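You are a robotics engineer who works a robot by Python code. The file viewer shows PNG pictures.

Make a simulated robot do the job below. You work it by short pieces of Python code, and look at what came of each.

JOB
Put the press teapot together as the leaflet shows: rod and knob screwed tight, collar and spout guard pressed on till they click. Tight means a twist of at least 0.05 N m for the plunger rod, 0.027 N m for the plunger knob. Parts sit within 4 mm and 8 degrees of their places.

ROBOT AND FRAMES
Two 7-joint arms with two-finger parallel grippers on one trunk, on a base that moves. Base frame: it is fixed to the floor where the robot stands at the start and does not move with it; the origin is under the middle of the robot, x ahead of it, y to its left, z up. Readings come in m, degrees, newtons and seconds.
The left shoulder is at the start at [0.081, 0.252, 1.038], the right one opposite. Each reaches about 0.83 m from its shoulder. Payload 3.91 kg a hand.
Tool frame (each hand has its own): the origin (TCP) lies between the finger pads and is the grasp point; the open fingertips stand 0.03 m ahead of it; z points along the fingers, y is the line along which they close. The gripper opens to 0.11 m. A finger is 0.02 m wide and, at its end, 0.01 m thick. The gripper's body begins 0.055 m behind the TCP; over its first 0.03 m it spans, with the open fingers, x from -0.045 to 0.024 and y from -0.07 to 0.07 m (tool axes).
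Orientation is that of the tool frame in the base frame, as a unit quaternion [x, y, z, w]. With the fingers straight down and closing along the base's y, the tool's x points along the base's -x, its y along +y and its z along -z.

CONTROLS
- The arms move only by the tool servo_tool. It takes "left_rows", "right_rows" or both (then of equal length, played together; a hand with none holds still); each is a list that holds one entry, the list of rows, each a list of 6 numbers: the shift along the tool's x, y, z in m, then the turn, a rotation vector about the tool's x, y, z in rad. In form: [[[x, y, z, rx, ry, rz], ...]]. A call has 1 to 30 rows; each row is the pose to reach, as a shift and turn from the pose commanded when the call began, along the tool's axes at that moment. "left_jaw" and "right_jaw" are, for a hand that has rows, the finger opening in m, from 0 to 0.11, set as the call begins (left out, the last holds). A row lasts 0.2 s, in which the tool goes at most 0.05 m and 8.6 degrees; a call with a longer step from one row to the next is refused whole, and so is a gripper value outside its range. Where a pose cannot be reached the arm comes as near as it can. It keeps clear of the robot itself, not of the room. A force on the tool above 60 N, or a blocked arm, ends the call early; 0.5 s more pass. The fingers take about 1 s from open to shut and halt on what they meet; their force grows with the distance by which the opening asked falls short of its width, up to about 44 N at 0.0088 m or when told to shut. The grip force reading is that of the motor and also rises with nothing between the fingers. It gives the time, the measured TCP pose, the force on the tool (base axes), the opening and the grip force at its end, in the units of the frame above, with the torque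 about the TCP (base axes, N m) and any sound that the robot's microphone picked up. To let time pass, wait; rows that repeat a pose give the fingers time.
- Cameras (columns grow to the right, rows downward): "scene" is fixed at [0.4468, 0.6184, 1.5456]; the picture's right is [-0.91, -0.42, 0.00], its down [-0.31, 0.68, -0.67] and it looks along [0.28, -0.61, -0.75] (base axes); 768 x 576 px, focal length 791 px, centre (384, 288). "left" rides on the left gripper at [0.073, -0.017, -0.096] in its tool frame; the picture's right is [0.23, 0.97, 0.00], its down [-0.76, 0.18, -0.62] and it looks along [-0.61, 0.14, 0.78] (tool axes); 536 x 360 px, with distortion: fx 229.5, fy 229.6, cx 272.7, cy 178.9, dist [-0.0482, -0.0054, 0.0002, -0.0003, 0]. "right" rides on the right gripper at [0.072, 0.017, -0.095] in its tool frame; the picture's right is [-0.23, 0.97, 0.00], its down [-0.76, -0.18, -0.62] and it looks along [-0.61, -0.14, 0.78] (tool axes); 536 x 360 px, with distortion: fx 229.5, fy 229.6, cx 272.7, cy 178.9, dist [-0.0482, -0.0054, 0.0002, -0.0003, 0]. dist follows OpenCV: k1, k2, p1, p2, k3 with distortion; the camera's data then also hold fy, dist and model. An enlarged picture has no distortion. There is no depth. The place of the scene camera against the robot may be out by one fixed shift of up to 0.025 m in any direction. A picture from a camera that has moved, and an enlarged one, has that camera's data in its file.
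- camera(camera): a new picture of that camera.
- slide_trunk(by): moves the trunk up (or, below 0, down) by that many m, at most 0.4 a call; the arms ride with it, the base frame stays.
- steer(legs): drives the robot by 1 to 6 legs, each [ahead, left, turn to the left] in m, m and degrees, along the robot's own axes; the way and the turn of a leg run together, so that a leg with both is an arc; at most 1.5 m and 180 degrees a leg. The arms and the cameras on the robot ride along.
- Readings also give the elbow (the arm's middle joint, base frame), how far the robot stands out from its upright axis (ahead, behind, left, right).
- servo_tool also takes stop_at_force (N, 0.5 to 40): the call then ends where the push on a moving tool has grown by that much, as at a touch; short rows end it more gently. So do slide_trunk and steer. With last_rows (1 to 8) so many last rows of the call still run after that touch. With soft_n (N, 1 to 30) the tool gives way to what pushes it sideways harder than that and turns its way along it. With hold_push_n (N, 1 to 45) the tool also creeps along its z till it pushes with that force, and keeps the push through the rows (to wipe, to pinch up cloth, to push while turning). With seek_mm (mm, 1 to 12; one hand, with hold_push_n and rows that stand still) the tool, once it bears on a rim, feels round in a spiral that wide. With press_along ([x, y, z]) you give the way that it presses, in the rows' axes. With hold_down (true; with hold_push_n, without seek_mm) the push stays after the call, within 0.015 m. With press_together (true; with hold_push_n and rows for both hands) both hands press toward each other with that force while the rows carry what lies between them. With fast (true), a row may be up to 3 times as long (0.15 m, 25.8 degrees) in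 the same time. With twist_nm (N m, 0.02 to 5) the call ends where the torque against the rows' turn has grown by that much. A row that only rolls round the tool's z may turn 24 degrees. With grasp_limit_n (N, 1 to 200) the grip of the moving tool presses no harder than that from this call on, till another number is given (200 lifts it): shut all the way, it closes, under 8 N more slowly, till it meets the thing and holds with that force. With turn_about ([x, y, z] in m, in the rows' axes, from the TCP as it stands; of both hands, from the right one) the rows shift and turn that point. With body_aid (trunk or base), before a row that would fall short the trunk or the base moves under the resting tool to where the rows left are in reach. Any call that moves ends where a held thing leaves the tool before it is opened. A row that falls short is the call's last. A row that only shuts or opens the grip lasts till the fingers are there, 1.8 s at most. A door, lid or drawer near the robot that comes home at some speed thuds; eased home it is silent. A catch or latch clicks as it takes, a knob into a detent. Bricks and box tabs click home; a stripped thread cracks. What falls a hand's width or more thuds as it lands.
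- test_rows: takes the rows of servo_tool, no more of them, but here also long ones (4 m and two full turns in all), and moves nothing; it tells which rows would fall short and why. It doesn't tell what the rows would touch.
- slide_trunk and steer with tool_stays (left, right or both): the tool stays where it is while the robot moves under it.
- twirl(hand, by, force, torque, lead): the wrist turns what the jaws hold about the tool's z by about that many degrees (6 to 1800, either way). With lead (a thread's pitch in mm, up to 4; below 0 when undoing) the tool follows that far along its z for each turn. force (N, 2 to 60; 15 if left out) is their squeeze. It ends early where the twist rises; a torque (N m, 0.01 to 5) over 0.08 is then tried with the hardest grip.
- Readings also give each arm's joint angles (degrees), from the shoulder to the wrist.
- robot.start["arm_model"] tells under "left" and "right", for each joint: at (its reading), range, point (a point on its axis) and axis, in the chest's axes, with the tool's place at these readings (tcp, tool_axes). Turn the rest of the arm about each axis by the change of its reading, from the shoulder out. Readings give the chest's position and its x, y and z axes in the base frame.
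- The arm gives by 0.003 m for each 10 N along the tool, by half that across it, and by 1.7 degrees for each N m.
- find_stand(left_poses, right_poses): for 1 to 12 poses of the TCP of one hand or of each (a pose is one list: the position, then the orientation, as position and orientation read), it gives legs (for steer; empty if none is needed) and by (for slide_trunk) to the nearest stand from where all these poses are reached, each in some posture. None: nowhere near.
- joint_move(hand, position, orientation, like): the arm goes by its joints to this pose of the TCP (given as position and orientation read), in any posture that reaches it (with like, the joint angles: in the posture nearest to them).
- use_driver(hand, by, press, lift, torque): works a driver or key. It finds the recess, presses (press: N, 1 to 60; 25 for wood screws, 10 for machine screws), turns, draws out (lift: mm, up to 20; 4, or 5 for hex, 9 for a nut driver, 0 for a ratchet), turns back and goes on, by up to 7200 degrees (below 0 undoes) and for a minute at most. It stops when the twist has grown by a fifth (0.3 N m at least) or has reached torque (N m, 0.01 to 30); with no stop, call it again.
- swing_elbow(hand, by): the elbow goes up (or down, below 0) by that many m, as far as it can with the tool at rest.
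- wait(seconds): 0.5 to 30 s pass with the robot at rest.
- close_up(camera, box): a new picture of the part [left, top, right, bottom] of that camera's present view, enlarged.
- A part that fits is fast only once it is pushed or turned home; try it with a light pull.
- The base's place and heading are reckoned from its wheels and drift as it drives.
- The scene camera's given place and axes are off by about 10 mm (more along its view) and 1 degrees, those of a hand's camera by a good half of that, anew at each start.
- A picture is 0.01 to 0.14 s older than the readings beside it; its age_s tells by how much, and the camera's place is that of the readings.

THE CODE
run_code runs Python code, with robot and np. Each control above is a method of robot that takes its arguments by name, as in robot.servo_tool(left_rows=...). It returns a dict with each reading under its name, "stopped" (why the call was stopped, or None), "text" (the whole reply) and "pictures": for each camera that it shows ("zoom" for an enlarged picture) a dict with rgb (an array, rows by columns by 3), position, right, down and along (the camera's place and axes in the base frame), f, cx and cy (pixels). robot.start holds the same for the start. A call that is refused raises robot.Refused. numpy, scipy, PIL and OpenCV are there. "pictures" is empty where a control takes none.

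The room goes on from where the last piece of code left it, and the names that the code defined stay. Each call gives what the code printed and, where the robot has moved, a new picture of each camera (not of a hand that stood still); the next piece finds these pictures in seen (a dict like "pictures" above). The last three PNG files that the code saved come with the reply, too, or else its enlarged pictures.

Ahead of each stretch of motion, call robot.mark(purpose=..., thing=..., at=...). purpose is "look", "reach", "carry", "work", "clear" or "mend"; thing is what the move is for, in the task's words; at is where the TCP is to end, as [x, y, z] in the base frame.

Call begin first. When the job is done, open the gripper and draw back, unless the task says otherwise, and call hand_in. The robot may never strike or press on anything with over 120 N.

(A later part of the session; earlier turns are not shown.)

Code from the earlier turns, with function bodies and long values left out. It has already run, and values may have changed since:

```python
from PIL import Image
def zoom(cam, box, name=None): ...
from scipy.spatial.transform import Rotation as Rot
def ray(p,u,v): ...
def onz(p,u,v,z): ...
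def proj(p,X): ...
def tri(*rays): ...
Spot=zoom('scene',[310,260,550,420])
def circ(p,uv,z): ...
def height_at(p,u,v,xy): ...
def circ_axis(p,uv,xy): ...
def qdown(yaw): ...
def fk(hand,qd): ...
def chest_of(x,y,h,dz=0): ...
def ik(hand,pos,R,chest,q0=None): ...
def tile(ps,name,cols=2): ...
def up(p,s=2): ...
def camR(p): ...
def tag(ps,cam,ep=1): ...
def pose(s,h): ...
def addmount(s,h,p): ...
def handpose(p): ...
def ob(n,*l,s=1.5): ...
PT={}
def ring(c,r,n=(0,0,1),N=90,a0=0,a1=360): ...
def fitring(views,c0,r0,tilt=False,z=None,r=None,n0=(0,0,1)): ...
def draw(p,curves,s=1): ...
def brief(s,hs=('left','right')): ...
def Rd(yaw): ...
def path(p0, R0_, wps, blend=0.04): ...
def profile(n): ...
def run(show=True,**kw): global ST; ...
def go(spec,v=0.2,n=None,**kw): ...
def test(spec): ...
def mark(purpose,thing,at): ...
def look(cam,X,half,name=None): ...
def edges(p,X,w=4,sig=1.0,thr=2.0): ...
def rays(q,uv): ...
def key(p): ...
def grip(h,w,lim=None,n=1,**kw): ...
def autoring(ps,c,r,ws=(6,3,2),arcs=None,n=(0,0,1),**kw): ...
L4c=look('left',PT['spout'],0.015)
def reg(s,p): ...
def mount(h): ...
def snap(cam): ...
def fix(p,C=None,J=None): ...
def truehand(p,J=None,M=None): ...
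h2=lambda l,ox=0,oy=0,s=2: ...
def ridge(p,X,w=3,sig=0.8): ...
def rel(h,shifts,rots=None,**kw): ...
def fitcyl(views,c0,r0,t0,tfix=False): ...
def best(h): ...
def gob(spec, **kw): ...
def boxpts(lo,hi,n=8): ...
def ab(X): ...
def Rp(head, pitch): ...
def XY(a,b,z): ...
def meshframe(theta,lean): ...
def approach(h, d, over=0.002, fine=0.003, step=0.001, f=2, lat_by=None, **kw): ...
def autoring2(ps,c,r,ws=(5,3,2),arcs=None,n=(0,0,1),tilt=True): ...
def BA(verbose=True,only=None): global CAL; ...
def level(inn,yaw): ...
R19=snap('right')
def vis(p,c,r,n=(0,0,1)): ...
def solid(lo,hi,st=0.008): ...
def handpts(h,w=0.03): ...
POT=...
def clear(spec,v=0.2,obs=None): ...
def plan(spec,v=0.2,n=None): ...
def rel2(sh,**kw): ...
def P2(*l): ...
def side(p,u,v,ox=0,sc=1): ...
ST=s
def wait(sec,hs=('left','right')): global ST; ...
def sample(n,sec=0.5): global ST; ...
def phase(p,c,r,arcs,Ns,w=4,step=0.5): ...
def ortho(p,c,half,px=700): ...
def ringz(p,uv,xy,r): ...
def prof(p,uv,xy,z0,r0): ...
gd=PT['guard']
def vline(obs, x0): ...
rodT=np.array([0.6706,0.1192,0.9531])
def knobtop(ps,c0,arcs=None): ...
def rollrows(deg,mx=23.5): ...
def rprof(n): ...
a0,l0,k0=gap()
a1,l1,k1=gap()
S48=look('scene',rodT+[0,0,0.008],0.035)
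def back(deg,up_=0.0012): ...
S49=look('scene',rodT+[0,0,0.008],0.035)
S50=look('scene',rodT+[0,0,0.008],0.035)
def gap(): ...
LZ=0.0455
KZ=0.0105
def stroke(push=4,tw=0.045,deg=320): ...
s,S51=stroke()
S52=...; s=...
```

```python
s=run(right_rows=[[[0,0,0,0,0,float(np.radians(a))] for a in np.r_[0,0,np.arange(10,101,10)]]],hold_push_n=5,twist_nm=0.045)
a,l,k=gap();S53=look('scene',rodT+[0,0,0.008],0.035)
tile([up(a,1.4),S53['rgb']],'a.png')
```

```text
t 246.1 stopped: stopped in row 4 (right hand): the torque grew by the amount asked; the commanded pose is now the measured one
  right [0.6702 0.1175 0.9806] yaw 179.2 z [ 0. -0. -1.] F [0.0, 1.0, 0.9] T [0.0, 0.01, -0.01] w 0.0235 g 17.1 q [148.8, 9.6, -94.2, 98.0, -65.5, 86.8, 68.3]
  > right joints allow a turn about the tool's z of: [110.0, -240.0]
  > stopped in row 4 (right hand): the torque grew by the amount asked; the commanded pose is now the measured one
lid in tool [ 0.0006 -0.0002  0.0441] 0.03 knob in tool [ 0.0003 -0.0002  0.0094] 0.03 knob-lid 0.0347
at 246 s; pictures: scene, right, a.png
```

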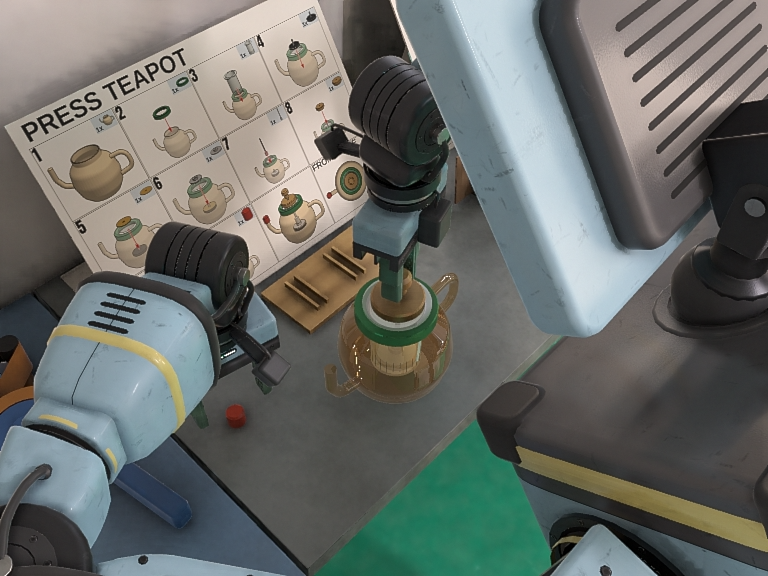

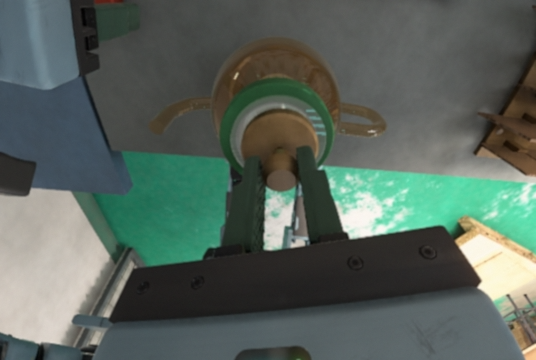

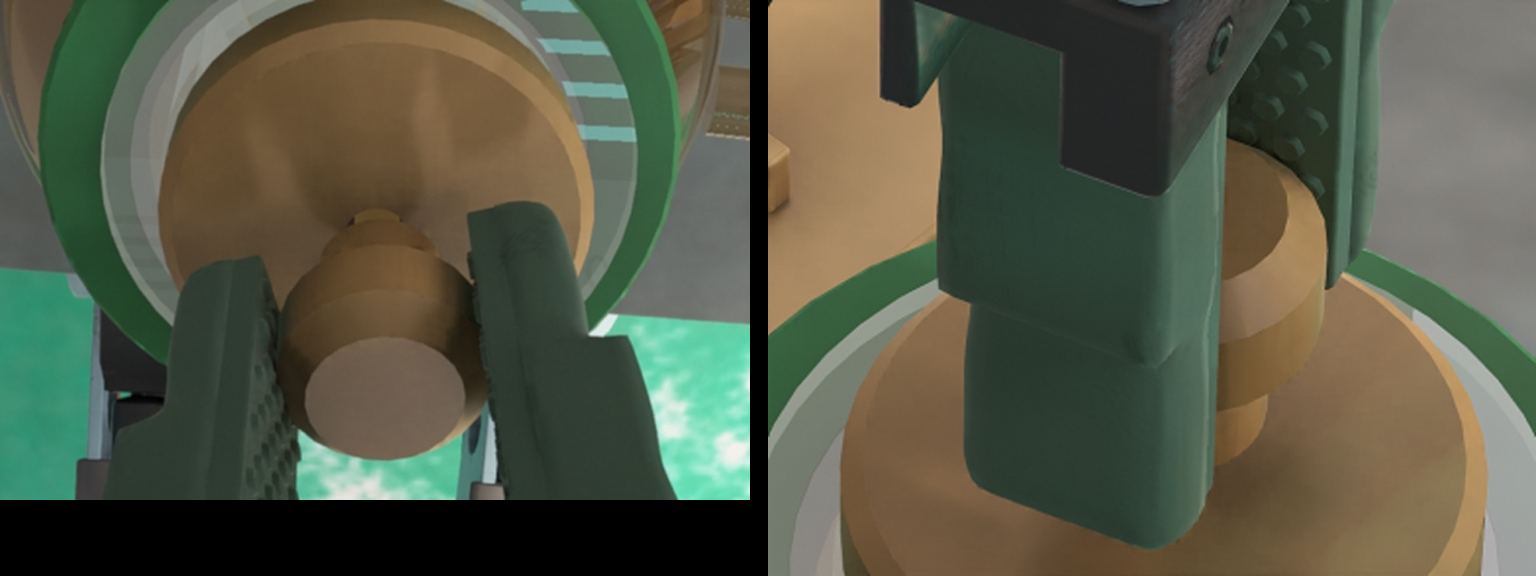

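```python
s=run(right_rows=[[[0,0,0,0,0,float(np.radians(a))] for a in (0,0,8,16,20)]],hold_push_n=5)
t=pose(ST,'right')[0]
mark('clear','plunger knob',t+[0,0,0.06])
s=run(right_rows=[[[0,0,-0.001,0,0,0],[0,0,-0.0015,0,0,0]]],right_jaw=0.040)
a,l,k=gap()
L54=snap('left');L54a=look('left',gd,0.022)
c,r,n,e,_=autoring([L54a],gd+[0.001,-0.0008,0],0.0078,ws=(10,5,3),z=gd[2]);tl,Rl=truehand(L54);print(c,r,e,Rl.T@(c-tl),tl)
S54=look('scene',PT['spout'],0.025);print(proj(fix(S54),PT['spout']))
tile([draw(L54a,[ring(c,r,N=24)],1.4),S54['rgb']],'a.png')
```

```text
t 247.4 stopped: None
  right [0.6708 0.1164 0.981 ] yaw 159.6 z [ 0.004 -0.001 -1.   ] F [1.0, -0.6, 7.1] T [-0.05, 0.07, 0.07] w 0.0235 g 17.6 q [150.7, 9.4, -96.3, 98.0, -64.1, 84.9, 87.1]
  > right joints allow a turn about the tool's z of: [90.0, -260.0]
t 248.1 stopped: None
  right [0.6696 0.1171 0.9774] yaw 159.4 z [ 0.004 -0.003 -1.   ] F [0.4, -0.4, -0.3] T [-0.01, 0.01, -0.01] w 0.0405 g 0.1 q [150.6, 9.3, -96.4, 98.1, -64.1, 84.8, 87.6]
  > right joints allow a turn about the tool's z of: [90.0, -260.0]
lid in tool [ 0.0003 -0.0004  0.0423] 0.03 knob in tool [ 0.0015 -0.0001  0.0079] 0.03 knob-lid 0.0344
[0.8031 0.2559 0.8198] 0.007967135116282501 0.018503655176221878 [-0.0016  0.      0.0473] [0.8017 0.2567 0.8671]
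[[385.6889 284.1164]]
at 248 s; pictures: scene, right, a.png
```

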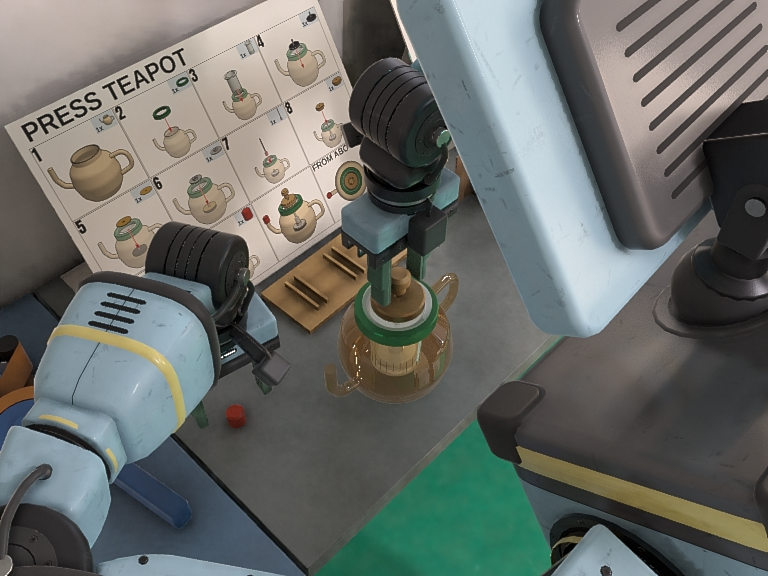

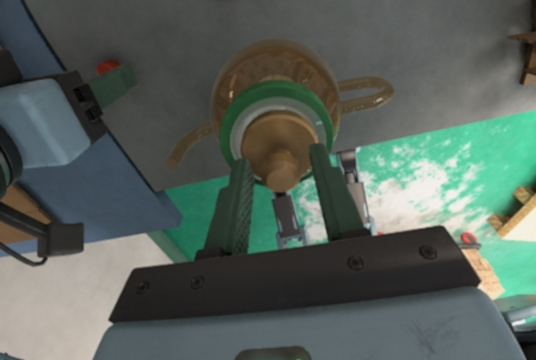

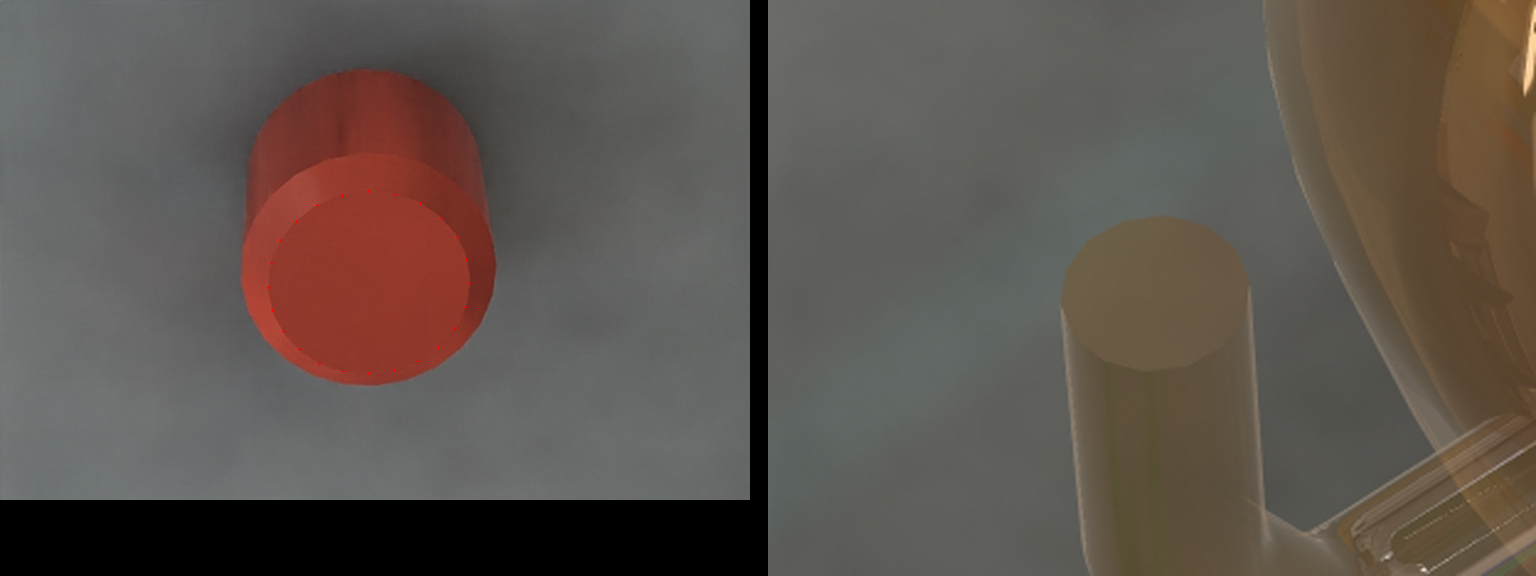

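```python
pc=np.array([0.6714,0.1186]);sp_=onz(fix(S54),388,293,PT['spout'][2]);ud=(sp_[:2]-pc)/np.linalg.norm(sp_[:2]-pc);nn=np.array([ud[1],-ud[0],0]);print(sp_,np.degrees(np.arctan2(ud[1],ud[0])))
def inplane(p,u,v):
    o,d=ray(fix(p),u,v);X=o+d*((np.r_[pc,0]-o)@nn)/(d@nn);return np.array([(X[:2]-pc)@ud,X[2]])
for uv in [(388,143),(420,103),(447,86),(461,110),(450,160),(428,187)]: print(inplane(Spot,*uv))
R55a=look('right',np.r_[pc-0.085*ud,0.88],0.04);R55b=look('right',sp_-[0,0,0.02],0.035)
vl=sp_-np.outer(np.arange(0,0.04,0.004),[0,0,1])
H=np.array([np.r_[pc+ud*a,z] for a,z in [inplane(Spot,*uv) for uv in [(388,143),(420,103),(447,86),(461,110),(450,160),(428,187)]]])
tile([draw(R55a,[H],1.4),draw(R55b,[vl,ring(sp_,0.0066,N=16)],1.4),draw(S54,[vl,ring(sp_,0.0066,N=16)])[76:],draw(L4c,[vl,ring(sp_,0.0066,N=16)],1.4)],'a.png')
tile([draw(R19,[H,vl],2)],'b.png',1)
```

```text
[0.7008 0.2145 0.9083] 72.94052395097015
[-0.0609  0.8845]
[-0.0781  0.8915]
[-0.0938  0.8877]
[-0.1043  0.8657]
[-0.1006  0.8404]
[-0.088   0.8357]
at 248 s; pictures: a.png, b.png
```

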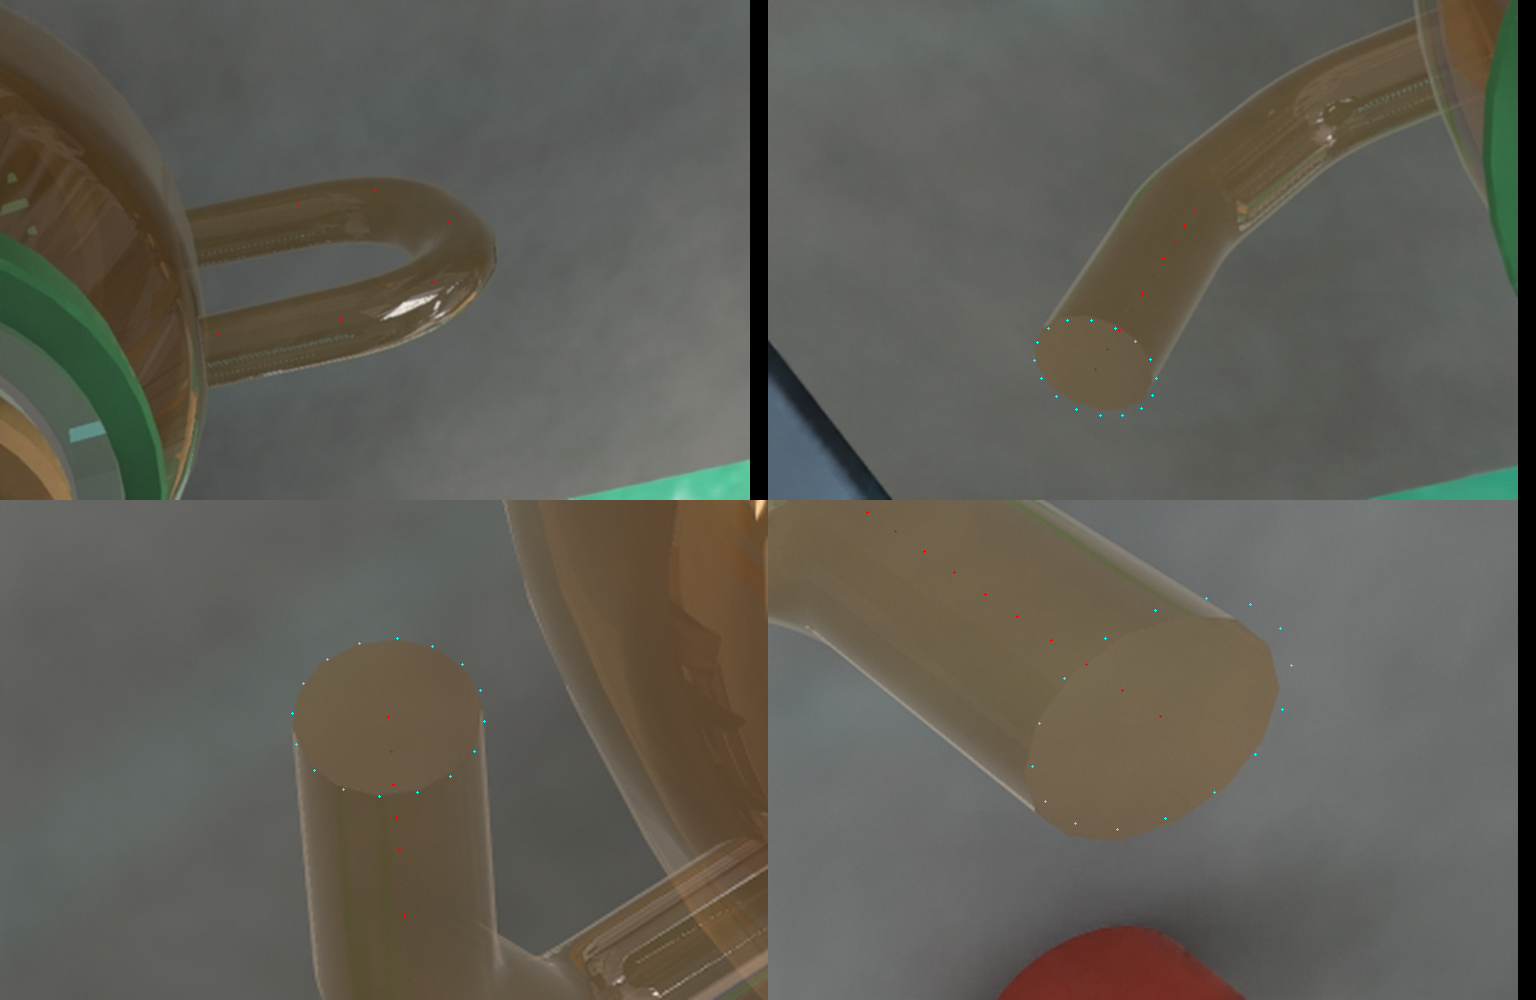

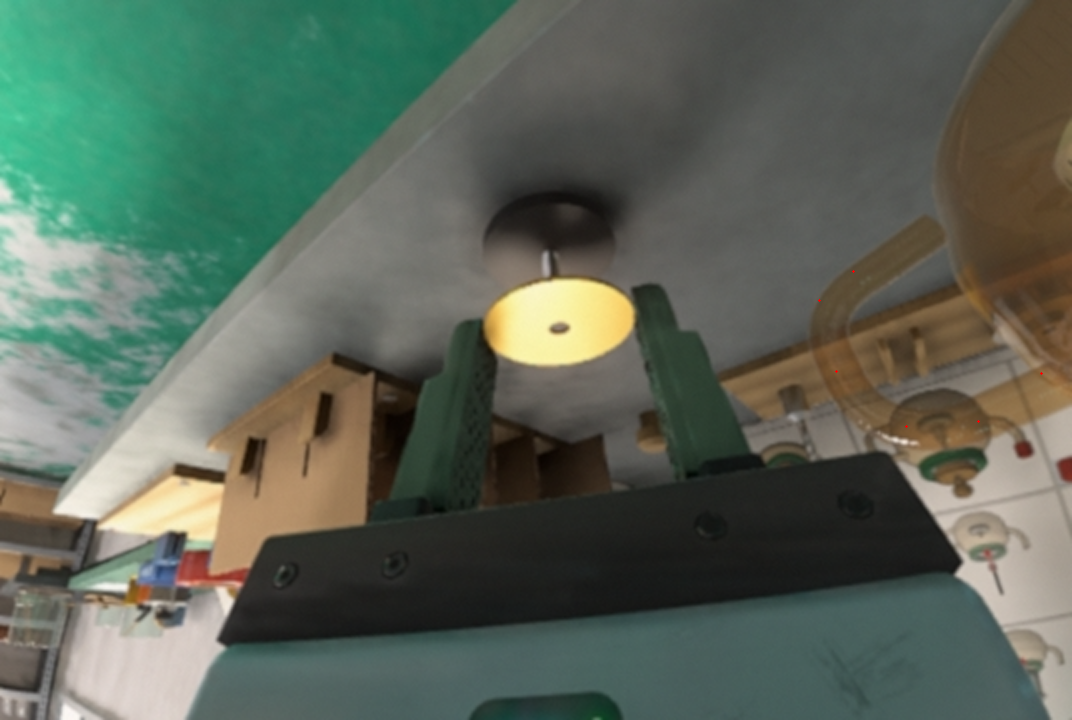

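```python
hdg=72.4;ud=np.array([np.cos(np.radians(hdg)),np.sin(np.radians(hdg))]);G=np.r_[pc-0.088*ud,0.892]
RG=Rd(hdg-180)@Rot.from_euler('y',20,degrees=True).as_matrix();print(RG[:,2],ud)
gH=G-RG@[0,0,0.018];t,R=pose(ST,'right');gG=np.array([0.8027,0.2561,0.8365])
w={'right':[(t+[0,0,0.05],R,0.015),(gH-0.09*RG[:,2]+[0,0,0.02],RG,0.04),(gH-0.03*RG[:,2],RG)],'left':[(gG+[0,0,0.02],Rd(-30),0.005),(gG,Rd(-30))]}
KN=np.concatenate([ring([0.6706,0.1188,z],r,N=24) for z,r in((0.971,0.009),(0.966,0.0125),(0.958,0.0125),(0.937,0.029))])
clear(w,0.2,obs=dict(pot=POT,knob=KN));tr=robot.test_rows(**plan(w,0.2))['text'];print(tr)
if 'every row' in tr and RG[:2,2]@ud>0:
    mark('reach','spout guard',gG)
    s=gob(w,v=0.2,left_jaw=0.034)
    R56=snap('right');R56a=look('right',G,0.04);L56=snap('left');L56a=look('left',gd,0.024)
    t,R=truehand(R56);tl,Rl=truehand(L56)
    c,_,e,_=autoring2([L56a],tl+Rl@[0,0,0.0165],0.008,ws=(14,6,3),tilt=False,arcs=[[(30,290)]]);print(Rl.T@(c-tl),e)
    tile([draw(R56a,[t+np.array([[x,0,0.048] for x in np.arange(-0.02,0.031,0.005)])@R.T],1.4),draw(L56a,[ring(c,0.008,N=24)],1.4)],'a.png')
```

```text
[ 0.1034  0.326  -0.9397] [0.3024 0.9532]
('left', 'pot') min 0.042 at row 20/20, end 0.042
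('left forearm', 'pot') min 0.099 at row 20/20, end 0.099
('left', 'knob') min 0.101 at row 1/20, end 0.101
('left forearm', 'knob') min 0.125 at row 20/20, end 0.125
('right', 'pot') min 0.018 at row 20/20, end 0.018
('right forearm', 'pot') min 0.168 at row 20/20, end 0.168
('right', 'knob') min 0.001 at row 1/20, end 0.062
('right forearm', 'knob') min 0.142 at row 1/20, end 0.156
hands min 0.078 at row 1/20, end 0.158
every row is in reach
t 252.4 stopped: None
  left [0.8029 0.2563 0.8361] yaw -30.1 z [-0.002 -0.001 -1.   ] F [0.1, -0.3, -0.5] T [0.01, -0.04, -0.01] w 0.0354 g 0.0 q [131.9, 43.5, -102.1, 106.9, -86.1, 82.1, -128.4]
  right [0.6393 0.019  0.9382] yaw -107.8 z [ 0.102  0.325 -0.94 ] F [-0.5, -0.3, 0.6] T [-0.02, 0.01, -0.01] w 0.0405 g 0.2 q [129.2, 38.2, -81.4, 118.6, -76.8, 78.7, -10.1]
  > left joints allow a turn about the tool's z of: [40.0, -300.0]
  > right joints allow a turn about the tool's z of: [200.0, -160.0]
[ 0.0048 -0.0018  0.0083] 0.1283774114542533
at 252 s; pictures: scene, right, left, a.png
```

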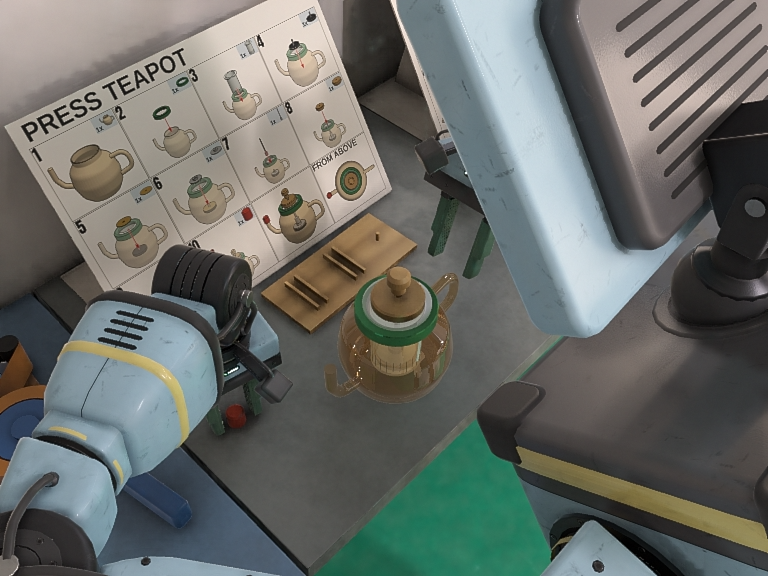

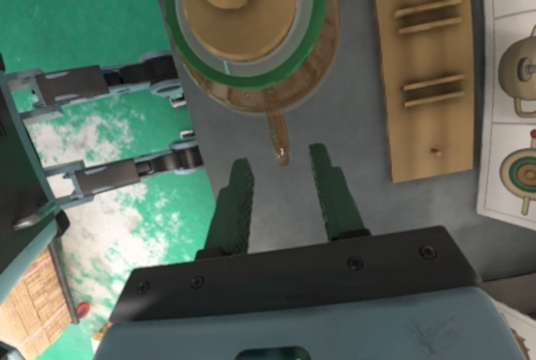

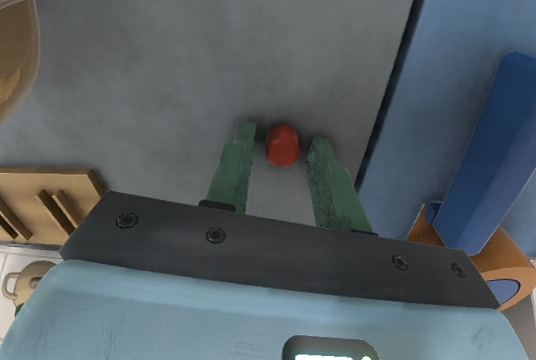

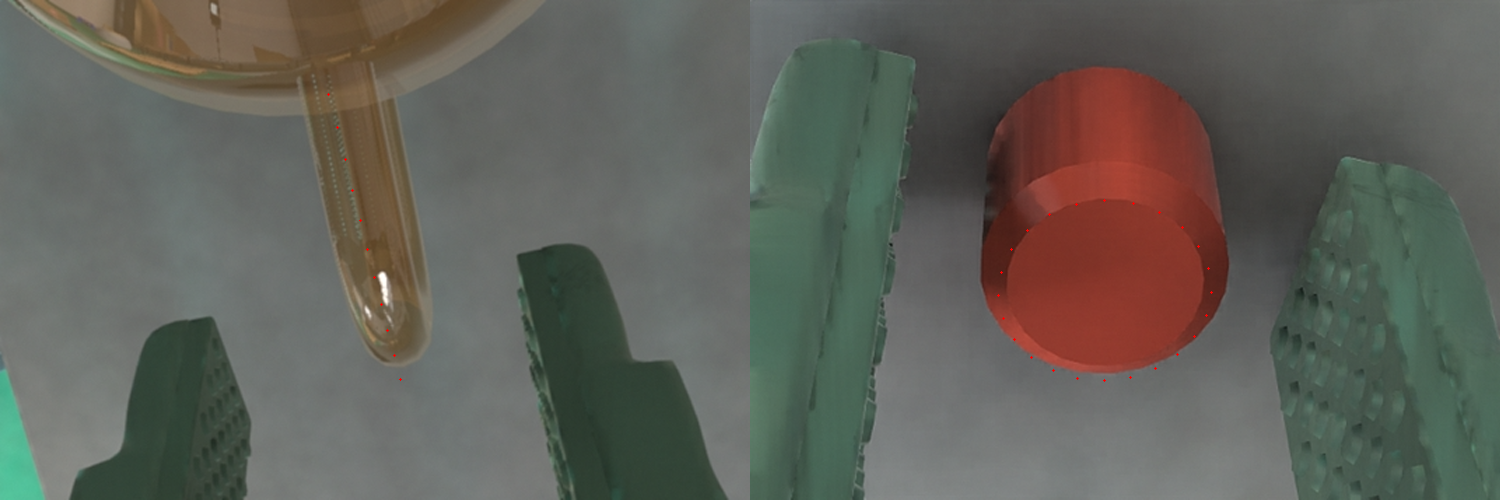

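```python
c=fitring([(L56a,h2([(1007,283),(1105,199),(1203,280),(1105,366)],750,0,1.4))],gd,0.008,r=0.008)[0];print(Rl.T@(c-tl))
mark('reach','teapot handle',gH)
s=run(right_rows=[[[0,0.0012*min(1,2*f),0.03*f,0,0,0] for f in profile(5).tolist()]],right_jaw=0.026,left_rows=[[[0.]*6]*5],left_jaw=0.013,grasp_limit_n=25)
if 0.018<s['left_gripper_width']<0.022 and not s['stopped']:
    tl=pose(ST,'left')[0];hov=np.array([0.701,0.2143,0.9083+0.005+0.0355])
    w={'left':[(np.r_[tl[:2],0.965],Rd(-30),0.05),(np.r_[hov[:2],0.966],Rd(-45),0.016),(hov,Rd(-45))]}
    clear(w,0.17,obs=dict(pot=POT,knob=KN));tr=robot.test_rows(**plan(w,0.17))['text'];print(tr)
    if 'every row' in tr:
        s=grip('right',0.005,lim=20)
        mark('carry','spout guard',hov-[0,0,0.02])
        s=gob(w,v=0.17);brief(s,['right'])
        L57=snap('left');L57a=look('left',sp_+[0,0,0.008],0.028);S57=look('scene',sp_+[0,0,0.008],0.03)
        tl,Rl=truehand(L57);cs=[tl+ring([0,0,0.0165],0.008,N=24)@Rl.T,tl+ring([0,0,0.0355],0.0104,N=24)@Rl.T,vl]
        tile([draw(L57a,cs,1.5),draw(S57,cs)],'a.png')
```

```text
[-0.0001 -0.0001  0.0176]
t 253.8 stopped: None
  left [0.8021 0.2557 0.8364] yaw -30.1 z [-0.002  0.001 -1.   ] F [-0.7, 0.0, 0.2] T [0.02, -0.03, 0.0] w 0.0194 g 25.7 q [131.8, 43.4, -102.1, 107.0, -86.2, 82.1, -128.3]
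  right [0.6431 0.0292 0.9093] yaw -107.7 z [ 0.1    0.324 -0.941] F [-0.1, 0.3, -0.1] T [-0.06, -0.01, -0.01] w 0.0257 g 0.0 q [127.1, 36.8, -84.4, 118.8, -80.6, 75.8, -9.3]
  > left joints allow a turn about the tool's z of: [40.0, -300.0]
  > right joints allow a turn about the tool's z of: [180.0, -160.0]
('left', 'pot') min 0.014 at row 12/12, end 0.014
('left forearm', 'pot') min 0.102 at row 1/12, end 0.161
('left', 'knob') min 0.042 at row 11/12, end 0.042
('left forearm', 'knob') min 0.127 at row 1/12, end 0.131
hands min 0.062 at row 11/12, end 0.062
every row is in reach
t 255.0 stopped: None
  right [0.643  0.0293 0.9094] yaw -107.6 z [ 0.099  0.324 -0.941] F [-1.3, 0.0, -0.1] T [0.01, 0.03, 0.05] w 0.0114 g 20.1 q [127.1, 36.8, -84.3, 118.9, -80.6, 75.8, -9.4]
  > right joints allow a turn about the tool's z of: [180.0, -160.0]
t 257.8 stopped: None
  left [0.7014 0.2144 0.9475] yaw -45.0 z [ 0.003 -0.003 -1.   ] F [0.1, 0.1, 0.6] T [0.0, -0.01, 0.03] w 0.0193 g 25.6 q [143.0, 37.4, -93.1, 118.6, -72.6, 90.1, -125.0]
  > left joints allow a turn about the tool's z of: [50.0, -300.0]
t 257.8 stopped: None
  right [0.6429 0.0293 0.9094] yaw -107.7 z [ 0.1    0.324 -0.941] F [-1.3, 0.2, -0.4] T [0.05, -0.04, 0.03] w 0.0114 g 20.3 q [127.2, 36.8, -84.3, 118.9, -80.5, 75.8, -9.3]
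  > left joints allow a turn about the tool's z of: [50.0, -300.0]
at 258 s; pictures: scene, right, left, a.png
```

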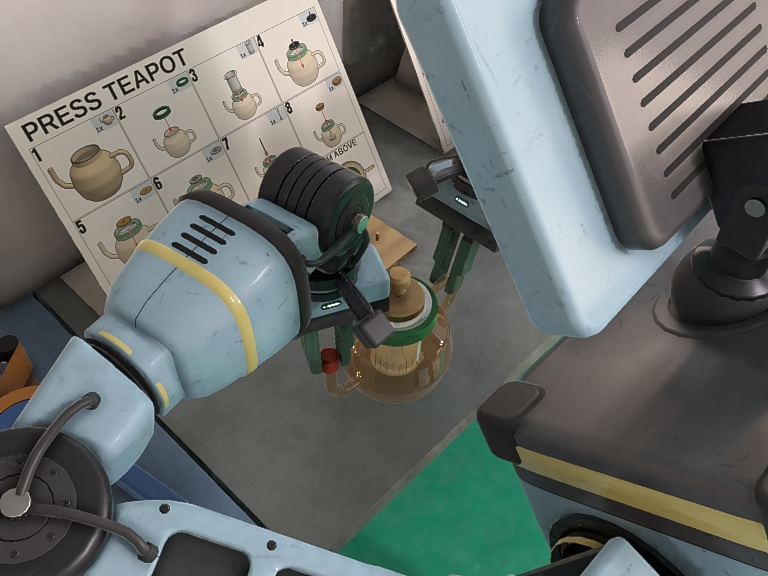

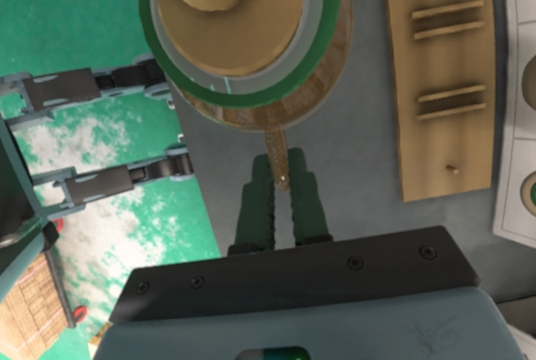

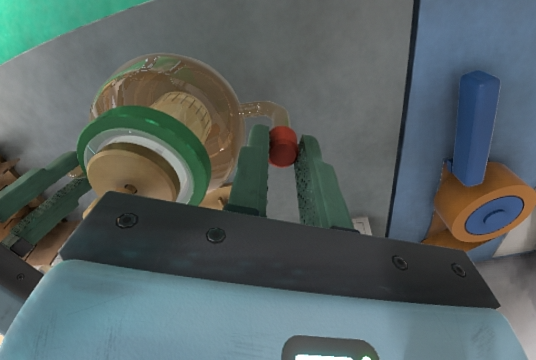

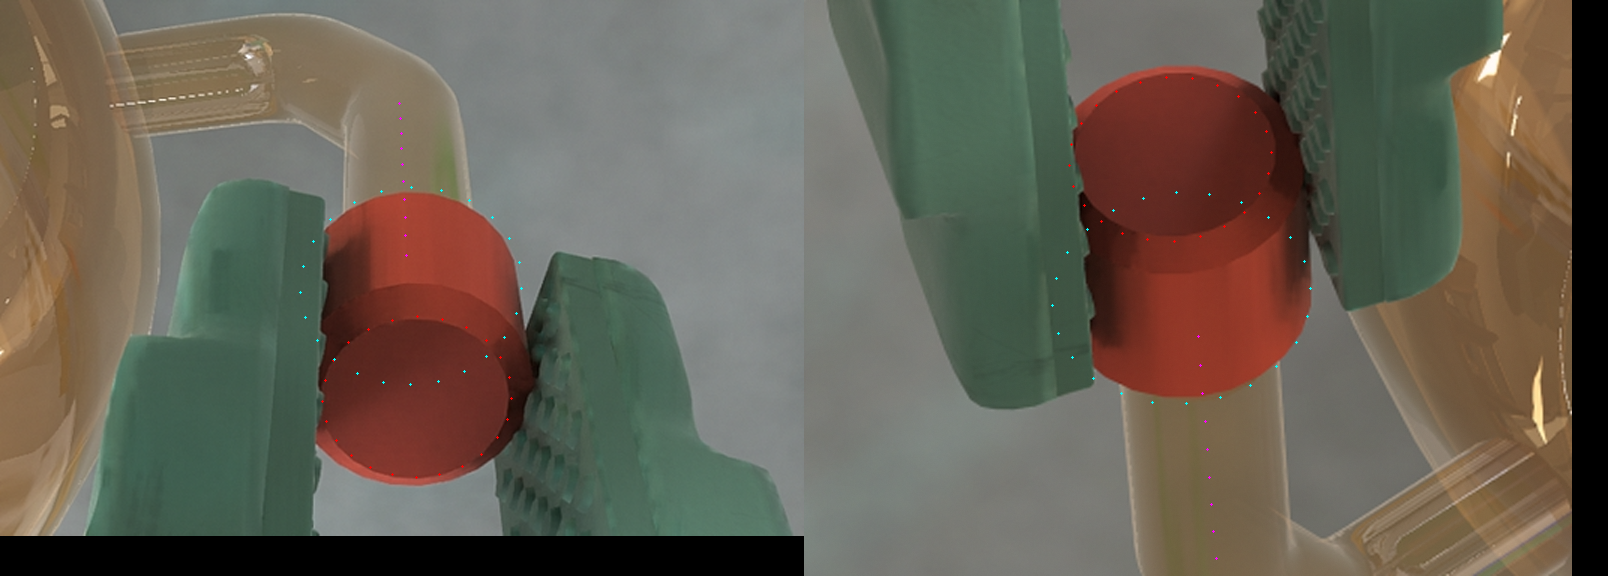

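```python
gt=fitring([(L57a,h2([(323,400),(416,319),(508,398),(416,476)],s=1.5)),(S57,h2([(1076,155),(1175,72),(1275,155),(1175,236)],804,0,1))],tl-[0,0,0.0165],0.008,r=0.008);print(gt,Rl.T@(gt[0]-tl))
for p,(u,v),ox,sc,(gu,gv) in ((L57a,(406.5,200),0,1.5,(416,398)),(S57,(1203.5,420),804,1,(1175.5,154))):
    o=fix(p)['position'];dv=(sp_-o)*[1,1,0];dv/=np.linalg.norm(dv);la=np.array([-dv[1],dv[0],0]);out=[]
    for a,b in ((u,v),(gu,gv)):
        oo,d=ray(fix(p),*h2([(a,b)],ox,0,sc)[0]);X=oo+d*((sp_-oo)@dv)/(d@dv);out.append(((X-sp_)@la*1000,X[2]))
    print(la,np.array(out))
print(sp_-gt[0])
```

```text
(array([0.7019, 0.214 , 0.9319]), 0.008, array([0., 0., 1.]), 0.11313296544486309) [ 0.0003 -0.0004  0.0156]
[0.4609 0.8874 0.    ] [[0.2748 0.8966]
 [0.2352 0.9333]]
[0.8533 0.5215 0.    ] [[0.0781 0.8964]
 [0.5809 0.9332]]
[-0.0011  0.0005 -0.0236]
at 258 s; pictures: none, as the robot has not moved
```

```python
mark('work','spout guard',[0.7009,0.2145,0.928])
s=rel('left',[[-0.001,0.0005,-0.002]]+[[-0.001,0.0005,-z] for z in np.arange(0.004,0.0261,0.002)],stop_at_force=7);brief(s,['right'])
L58=snap('left');L58a=look('left',sp_,0.028);S58=look('scene',sp_,0.03)
tile([up(L58a,1.5),S58['rgb']],'a.png')
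```

```text
t 260.8 stopped: stopped in row 13 (left hand): the force on the tool changed by as much as was asked; the commanded pose now lies on the row's line, as far along as the tool got
  left [0.7004 0.2148 0.9299] yaw -45.0 z [ 0.003 -0.003 -1.   ] F [-0.5, -1.3, 0.8] T [0.04, -0.01, 0.0] w 0.0193 g 26.7 q [141.0, 37.6, -93.9, 119.9, -75.0, 88.9, -124.1]
  > left joints allow a turn about the tool's z of: [50.0, -300.0]
  > heard: snap
  > stopped in row 13 (left hand): the force on the tool changed by as much as was asked; the commanded pose now lies on the row's line, as far along as the tool got
t 260.8 stopped: stopped in row 13 (left hand): the force on the tool changed by as much as was asked; the commanded pose now lies on the row's line, as far along as the tool got
  right [0.6429 0.0295 0.9094] yaw -107.4 z [ 0.097  0.323 -0.941] F [0.6, 0.5, 0.0] T [0.02, -0.01, 0.07] w 0.0114 g 20.3 q [127.2, 36.8, -84.3, 118.9, -80.5, 75.8, -9.4]
  > left joints allow a turn about the tool's z of: [50.0, -300.0]
  > heard: snap
  > stopped in row 13 (left hand): the force on the tool changed by as much as was asked; the commanded pose now lies on the row's line, as far along as the tool got
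at 261 s; pictures: scene, left, a.png
```

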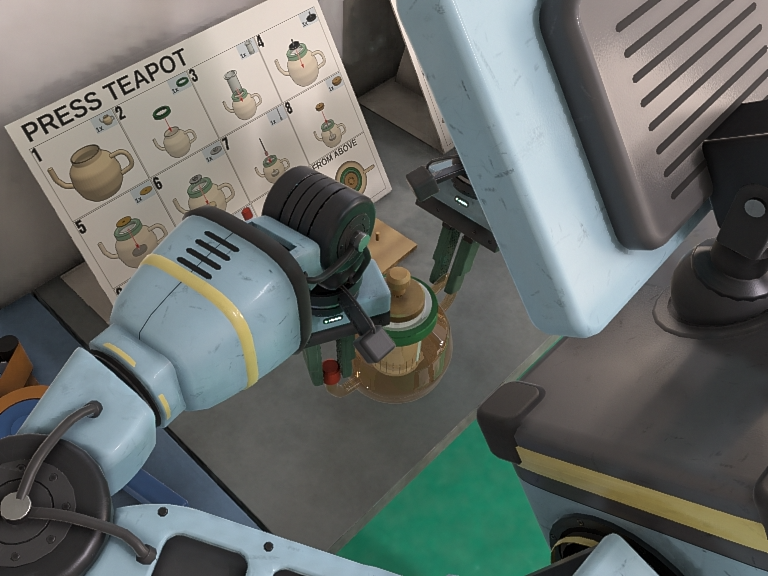

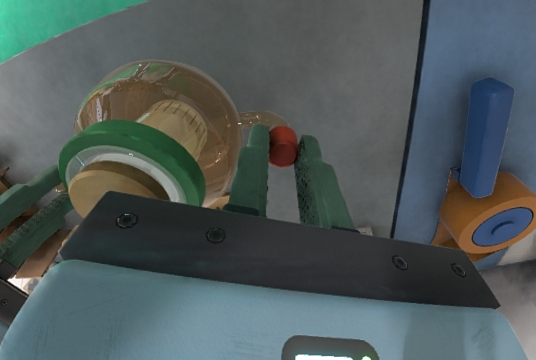

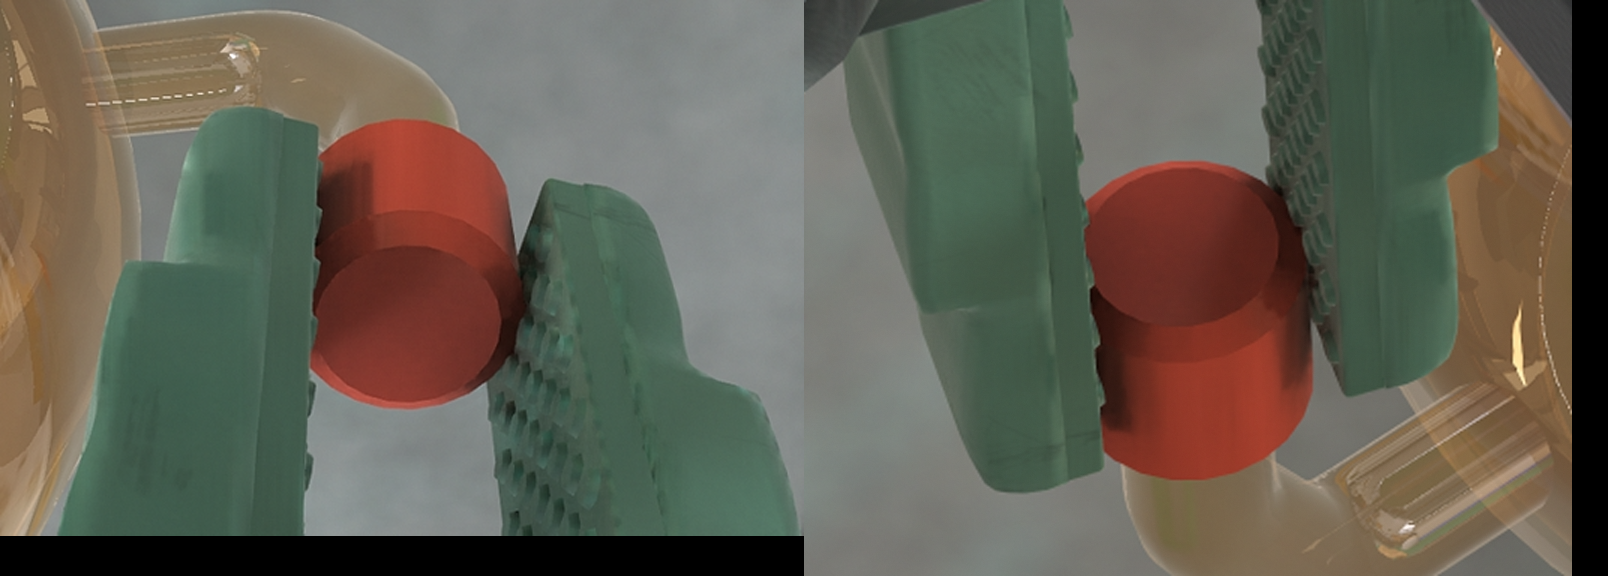

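```python
s=rel('left',[[0,0,0.002]]*4);print(s.get('left_mean force'),s.get('right_mean force'))
S59=look('scene',sp_,0.03);tile([S58,S59],'a.png')
```

```text
t 261.7 stopped: None
  left [0.6996 0.2156 0.9305] yaw -45.0 z [ 0.004  0.    -1.   ] F [0.5, -1.5, -2.3] T [0.01, -0.02, -0.06] w 0.0193 g 26.3 q [141.1, 37.5, -93.9, 120.0, -75.0, 89.1, -123.9]
  > left joints allow a turn about the tool's z of: [50.0, -300.0]
[0.25, -2.77, -3.47] [-0.46, 2.48, 0.6]
at 262 s; pictures: scene, a.png
```

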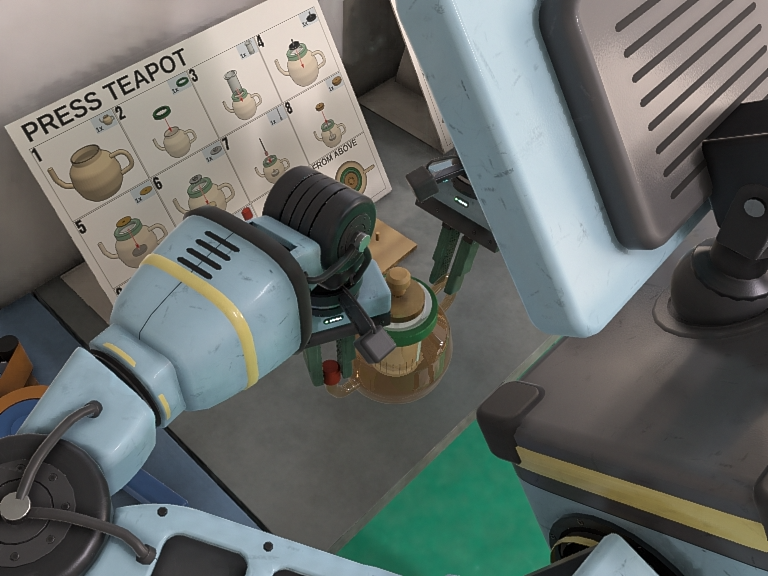

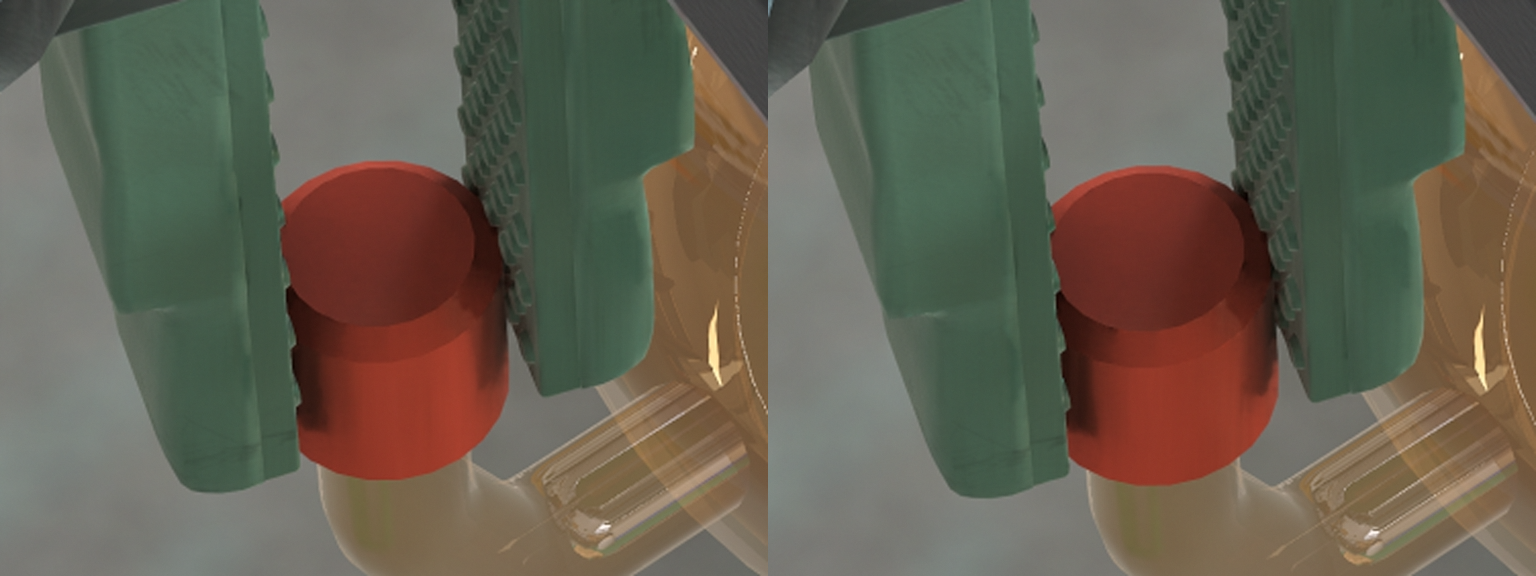

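```python
tl,Rl=pose(ST,'left');t,R=pose(ST,'right')
eL=tl+np.r_[0.06*ud,0.11];eR=t-0.09*R[:,2]+[0,0,0.04]
mark('clear','teapot',eL)
s=run(left_rows=[[[0,0,0.0015,0,0,0]]*2],right_rows=[[[0.]*6]*2],left_jaw=0.045,right_jaw=0.045)
w={'left':[(tl+[0,0,0.05],Rl,0.025),(eL,Rl)],'right':[(t-0.05*R[:,2],R,0.02),(eR,R)]}
clear(w,0.15,obs=dict(pot=POT,knob=KN));tr=robot.test_rows(**plan(w,0.15))['text'];print(tr)
if 'every row' in tr: s=go(w,v=0.15)
F1=zoom('scene',[305,250,485,415],'a.png');tag([F1],'scene')
F2=look('scene',[0.671,0.119,0.945],0.052,'b.png')
F3=look('left',[0.68,0.15,0.90],0.10);F4=look('right',[0.671,0.119,0.92],0.07)
tile([up(F3,1.4),up(F4,1.4)],'c.png')
```

```text
t 262.4 stopped: None
  left [0.6997 0.2155 0.9307] yaw -45.0 z [ 0.004 -0.002 -1.   ] F [-0.5, -0.7, -0.3] T [-0.02, -0.04, 0.0] w 0.0454 g 0.1 q [141.1, 37.6, -93.8, 120.0, -75.0, 89.1, -123.9]
  right [0.6433 0.0294 0.908 ] yaw -107.5 z [ 0.105  0.319 -0.942] F [-0.4, 0.1, -0.1] T [0.0, -0.02, 0.01] w 0.0454 g 0.0 q [127.3, 36.7, -84.3, 118.9, -80.7, 75.9, -9.5]
  > left joints allow a turn about the tool's z of: [50.0, -300.0]
  > right joints allow a turn about the tool's z of: [180.0, -160.0]
('left', 'pot') min 0.009 at row 1/8, end 0.106
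('left forearm', 'pot') min 0.148 at row 1/8, end 0.266
('left', 'knob') min 0.037 at row 1/8, end 0.126
('left forearm', 'knob') min 0.120 at row 1/8, end 0.241
('right', 'pot') min 0.015 at row 1/8, end 0.102
('right forearm', 'pot') min 0.142 at row 1/8, end 0.260
('right', 'knob') min 0.057 at row 1/8, end 0.102
('right forearm', 'knob') min 0.132 at row 1/8, end 0.240
hands min 0.064 at row 1/8, end 0.154
every row is in reach
t 264.3 stopped: None
  left [0.7194 0.2725 1.0405] yaw -45.0 z [ 0.001 -0.003 -1.   ] F [0.0, -0.1, -0.5] T [0.04, 0.03, 0.0] w 0.0454 g 0.1 q [150.7, 45.3, -86.3, 114.4, -63.1, 102.1, -133.1]
  right [ 0.6362 -0.0026  1.0328] yaw -107.5 z [ 0.097  0.334 -0.937] F [-0.1, -0.7, -0.2] T [0.0, 0.0, -0.03] w 0.0454 g 0.1 q [138.3, 38.9, -75.3, 111.9, -64.5, 87.4, -13.5]
  > left joints allow a turn about the tool's z of: [40.0, -310.0]
  > right joints allow a turn about the tool's z of: [200.0, -160.0]
at 264 s; pictures: scene, right, left, a.png, b.png, c.png
```

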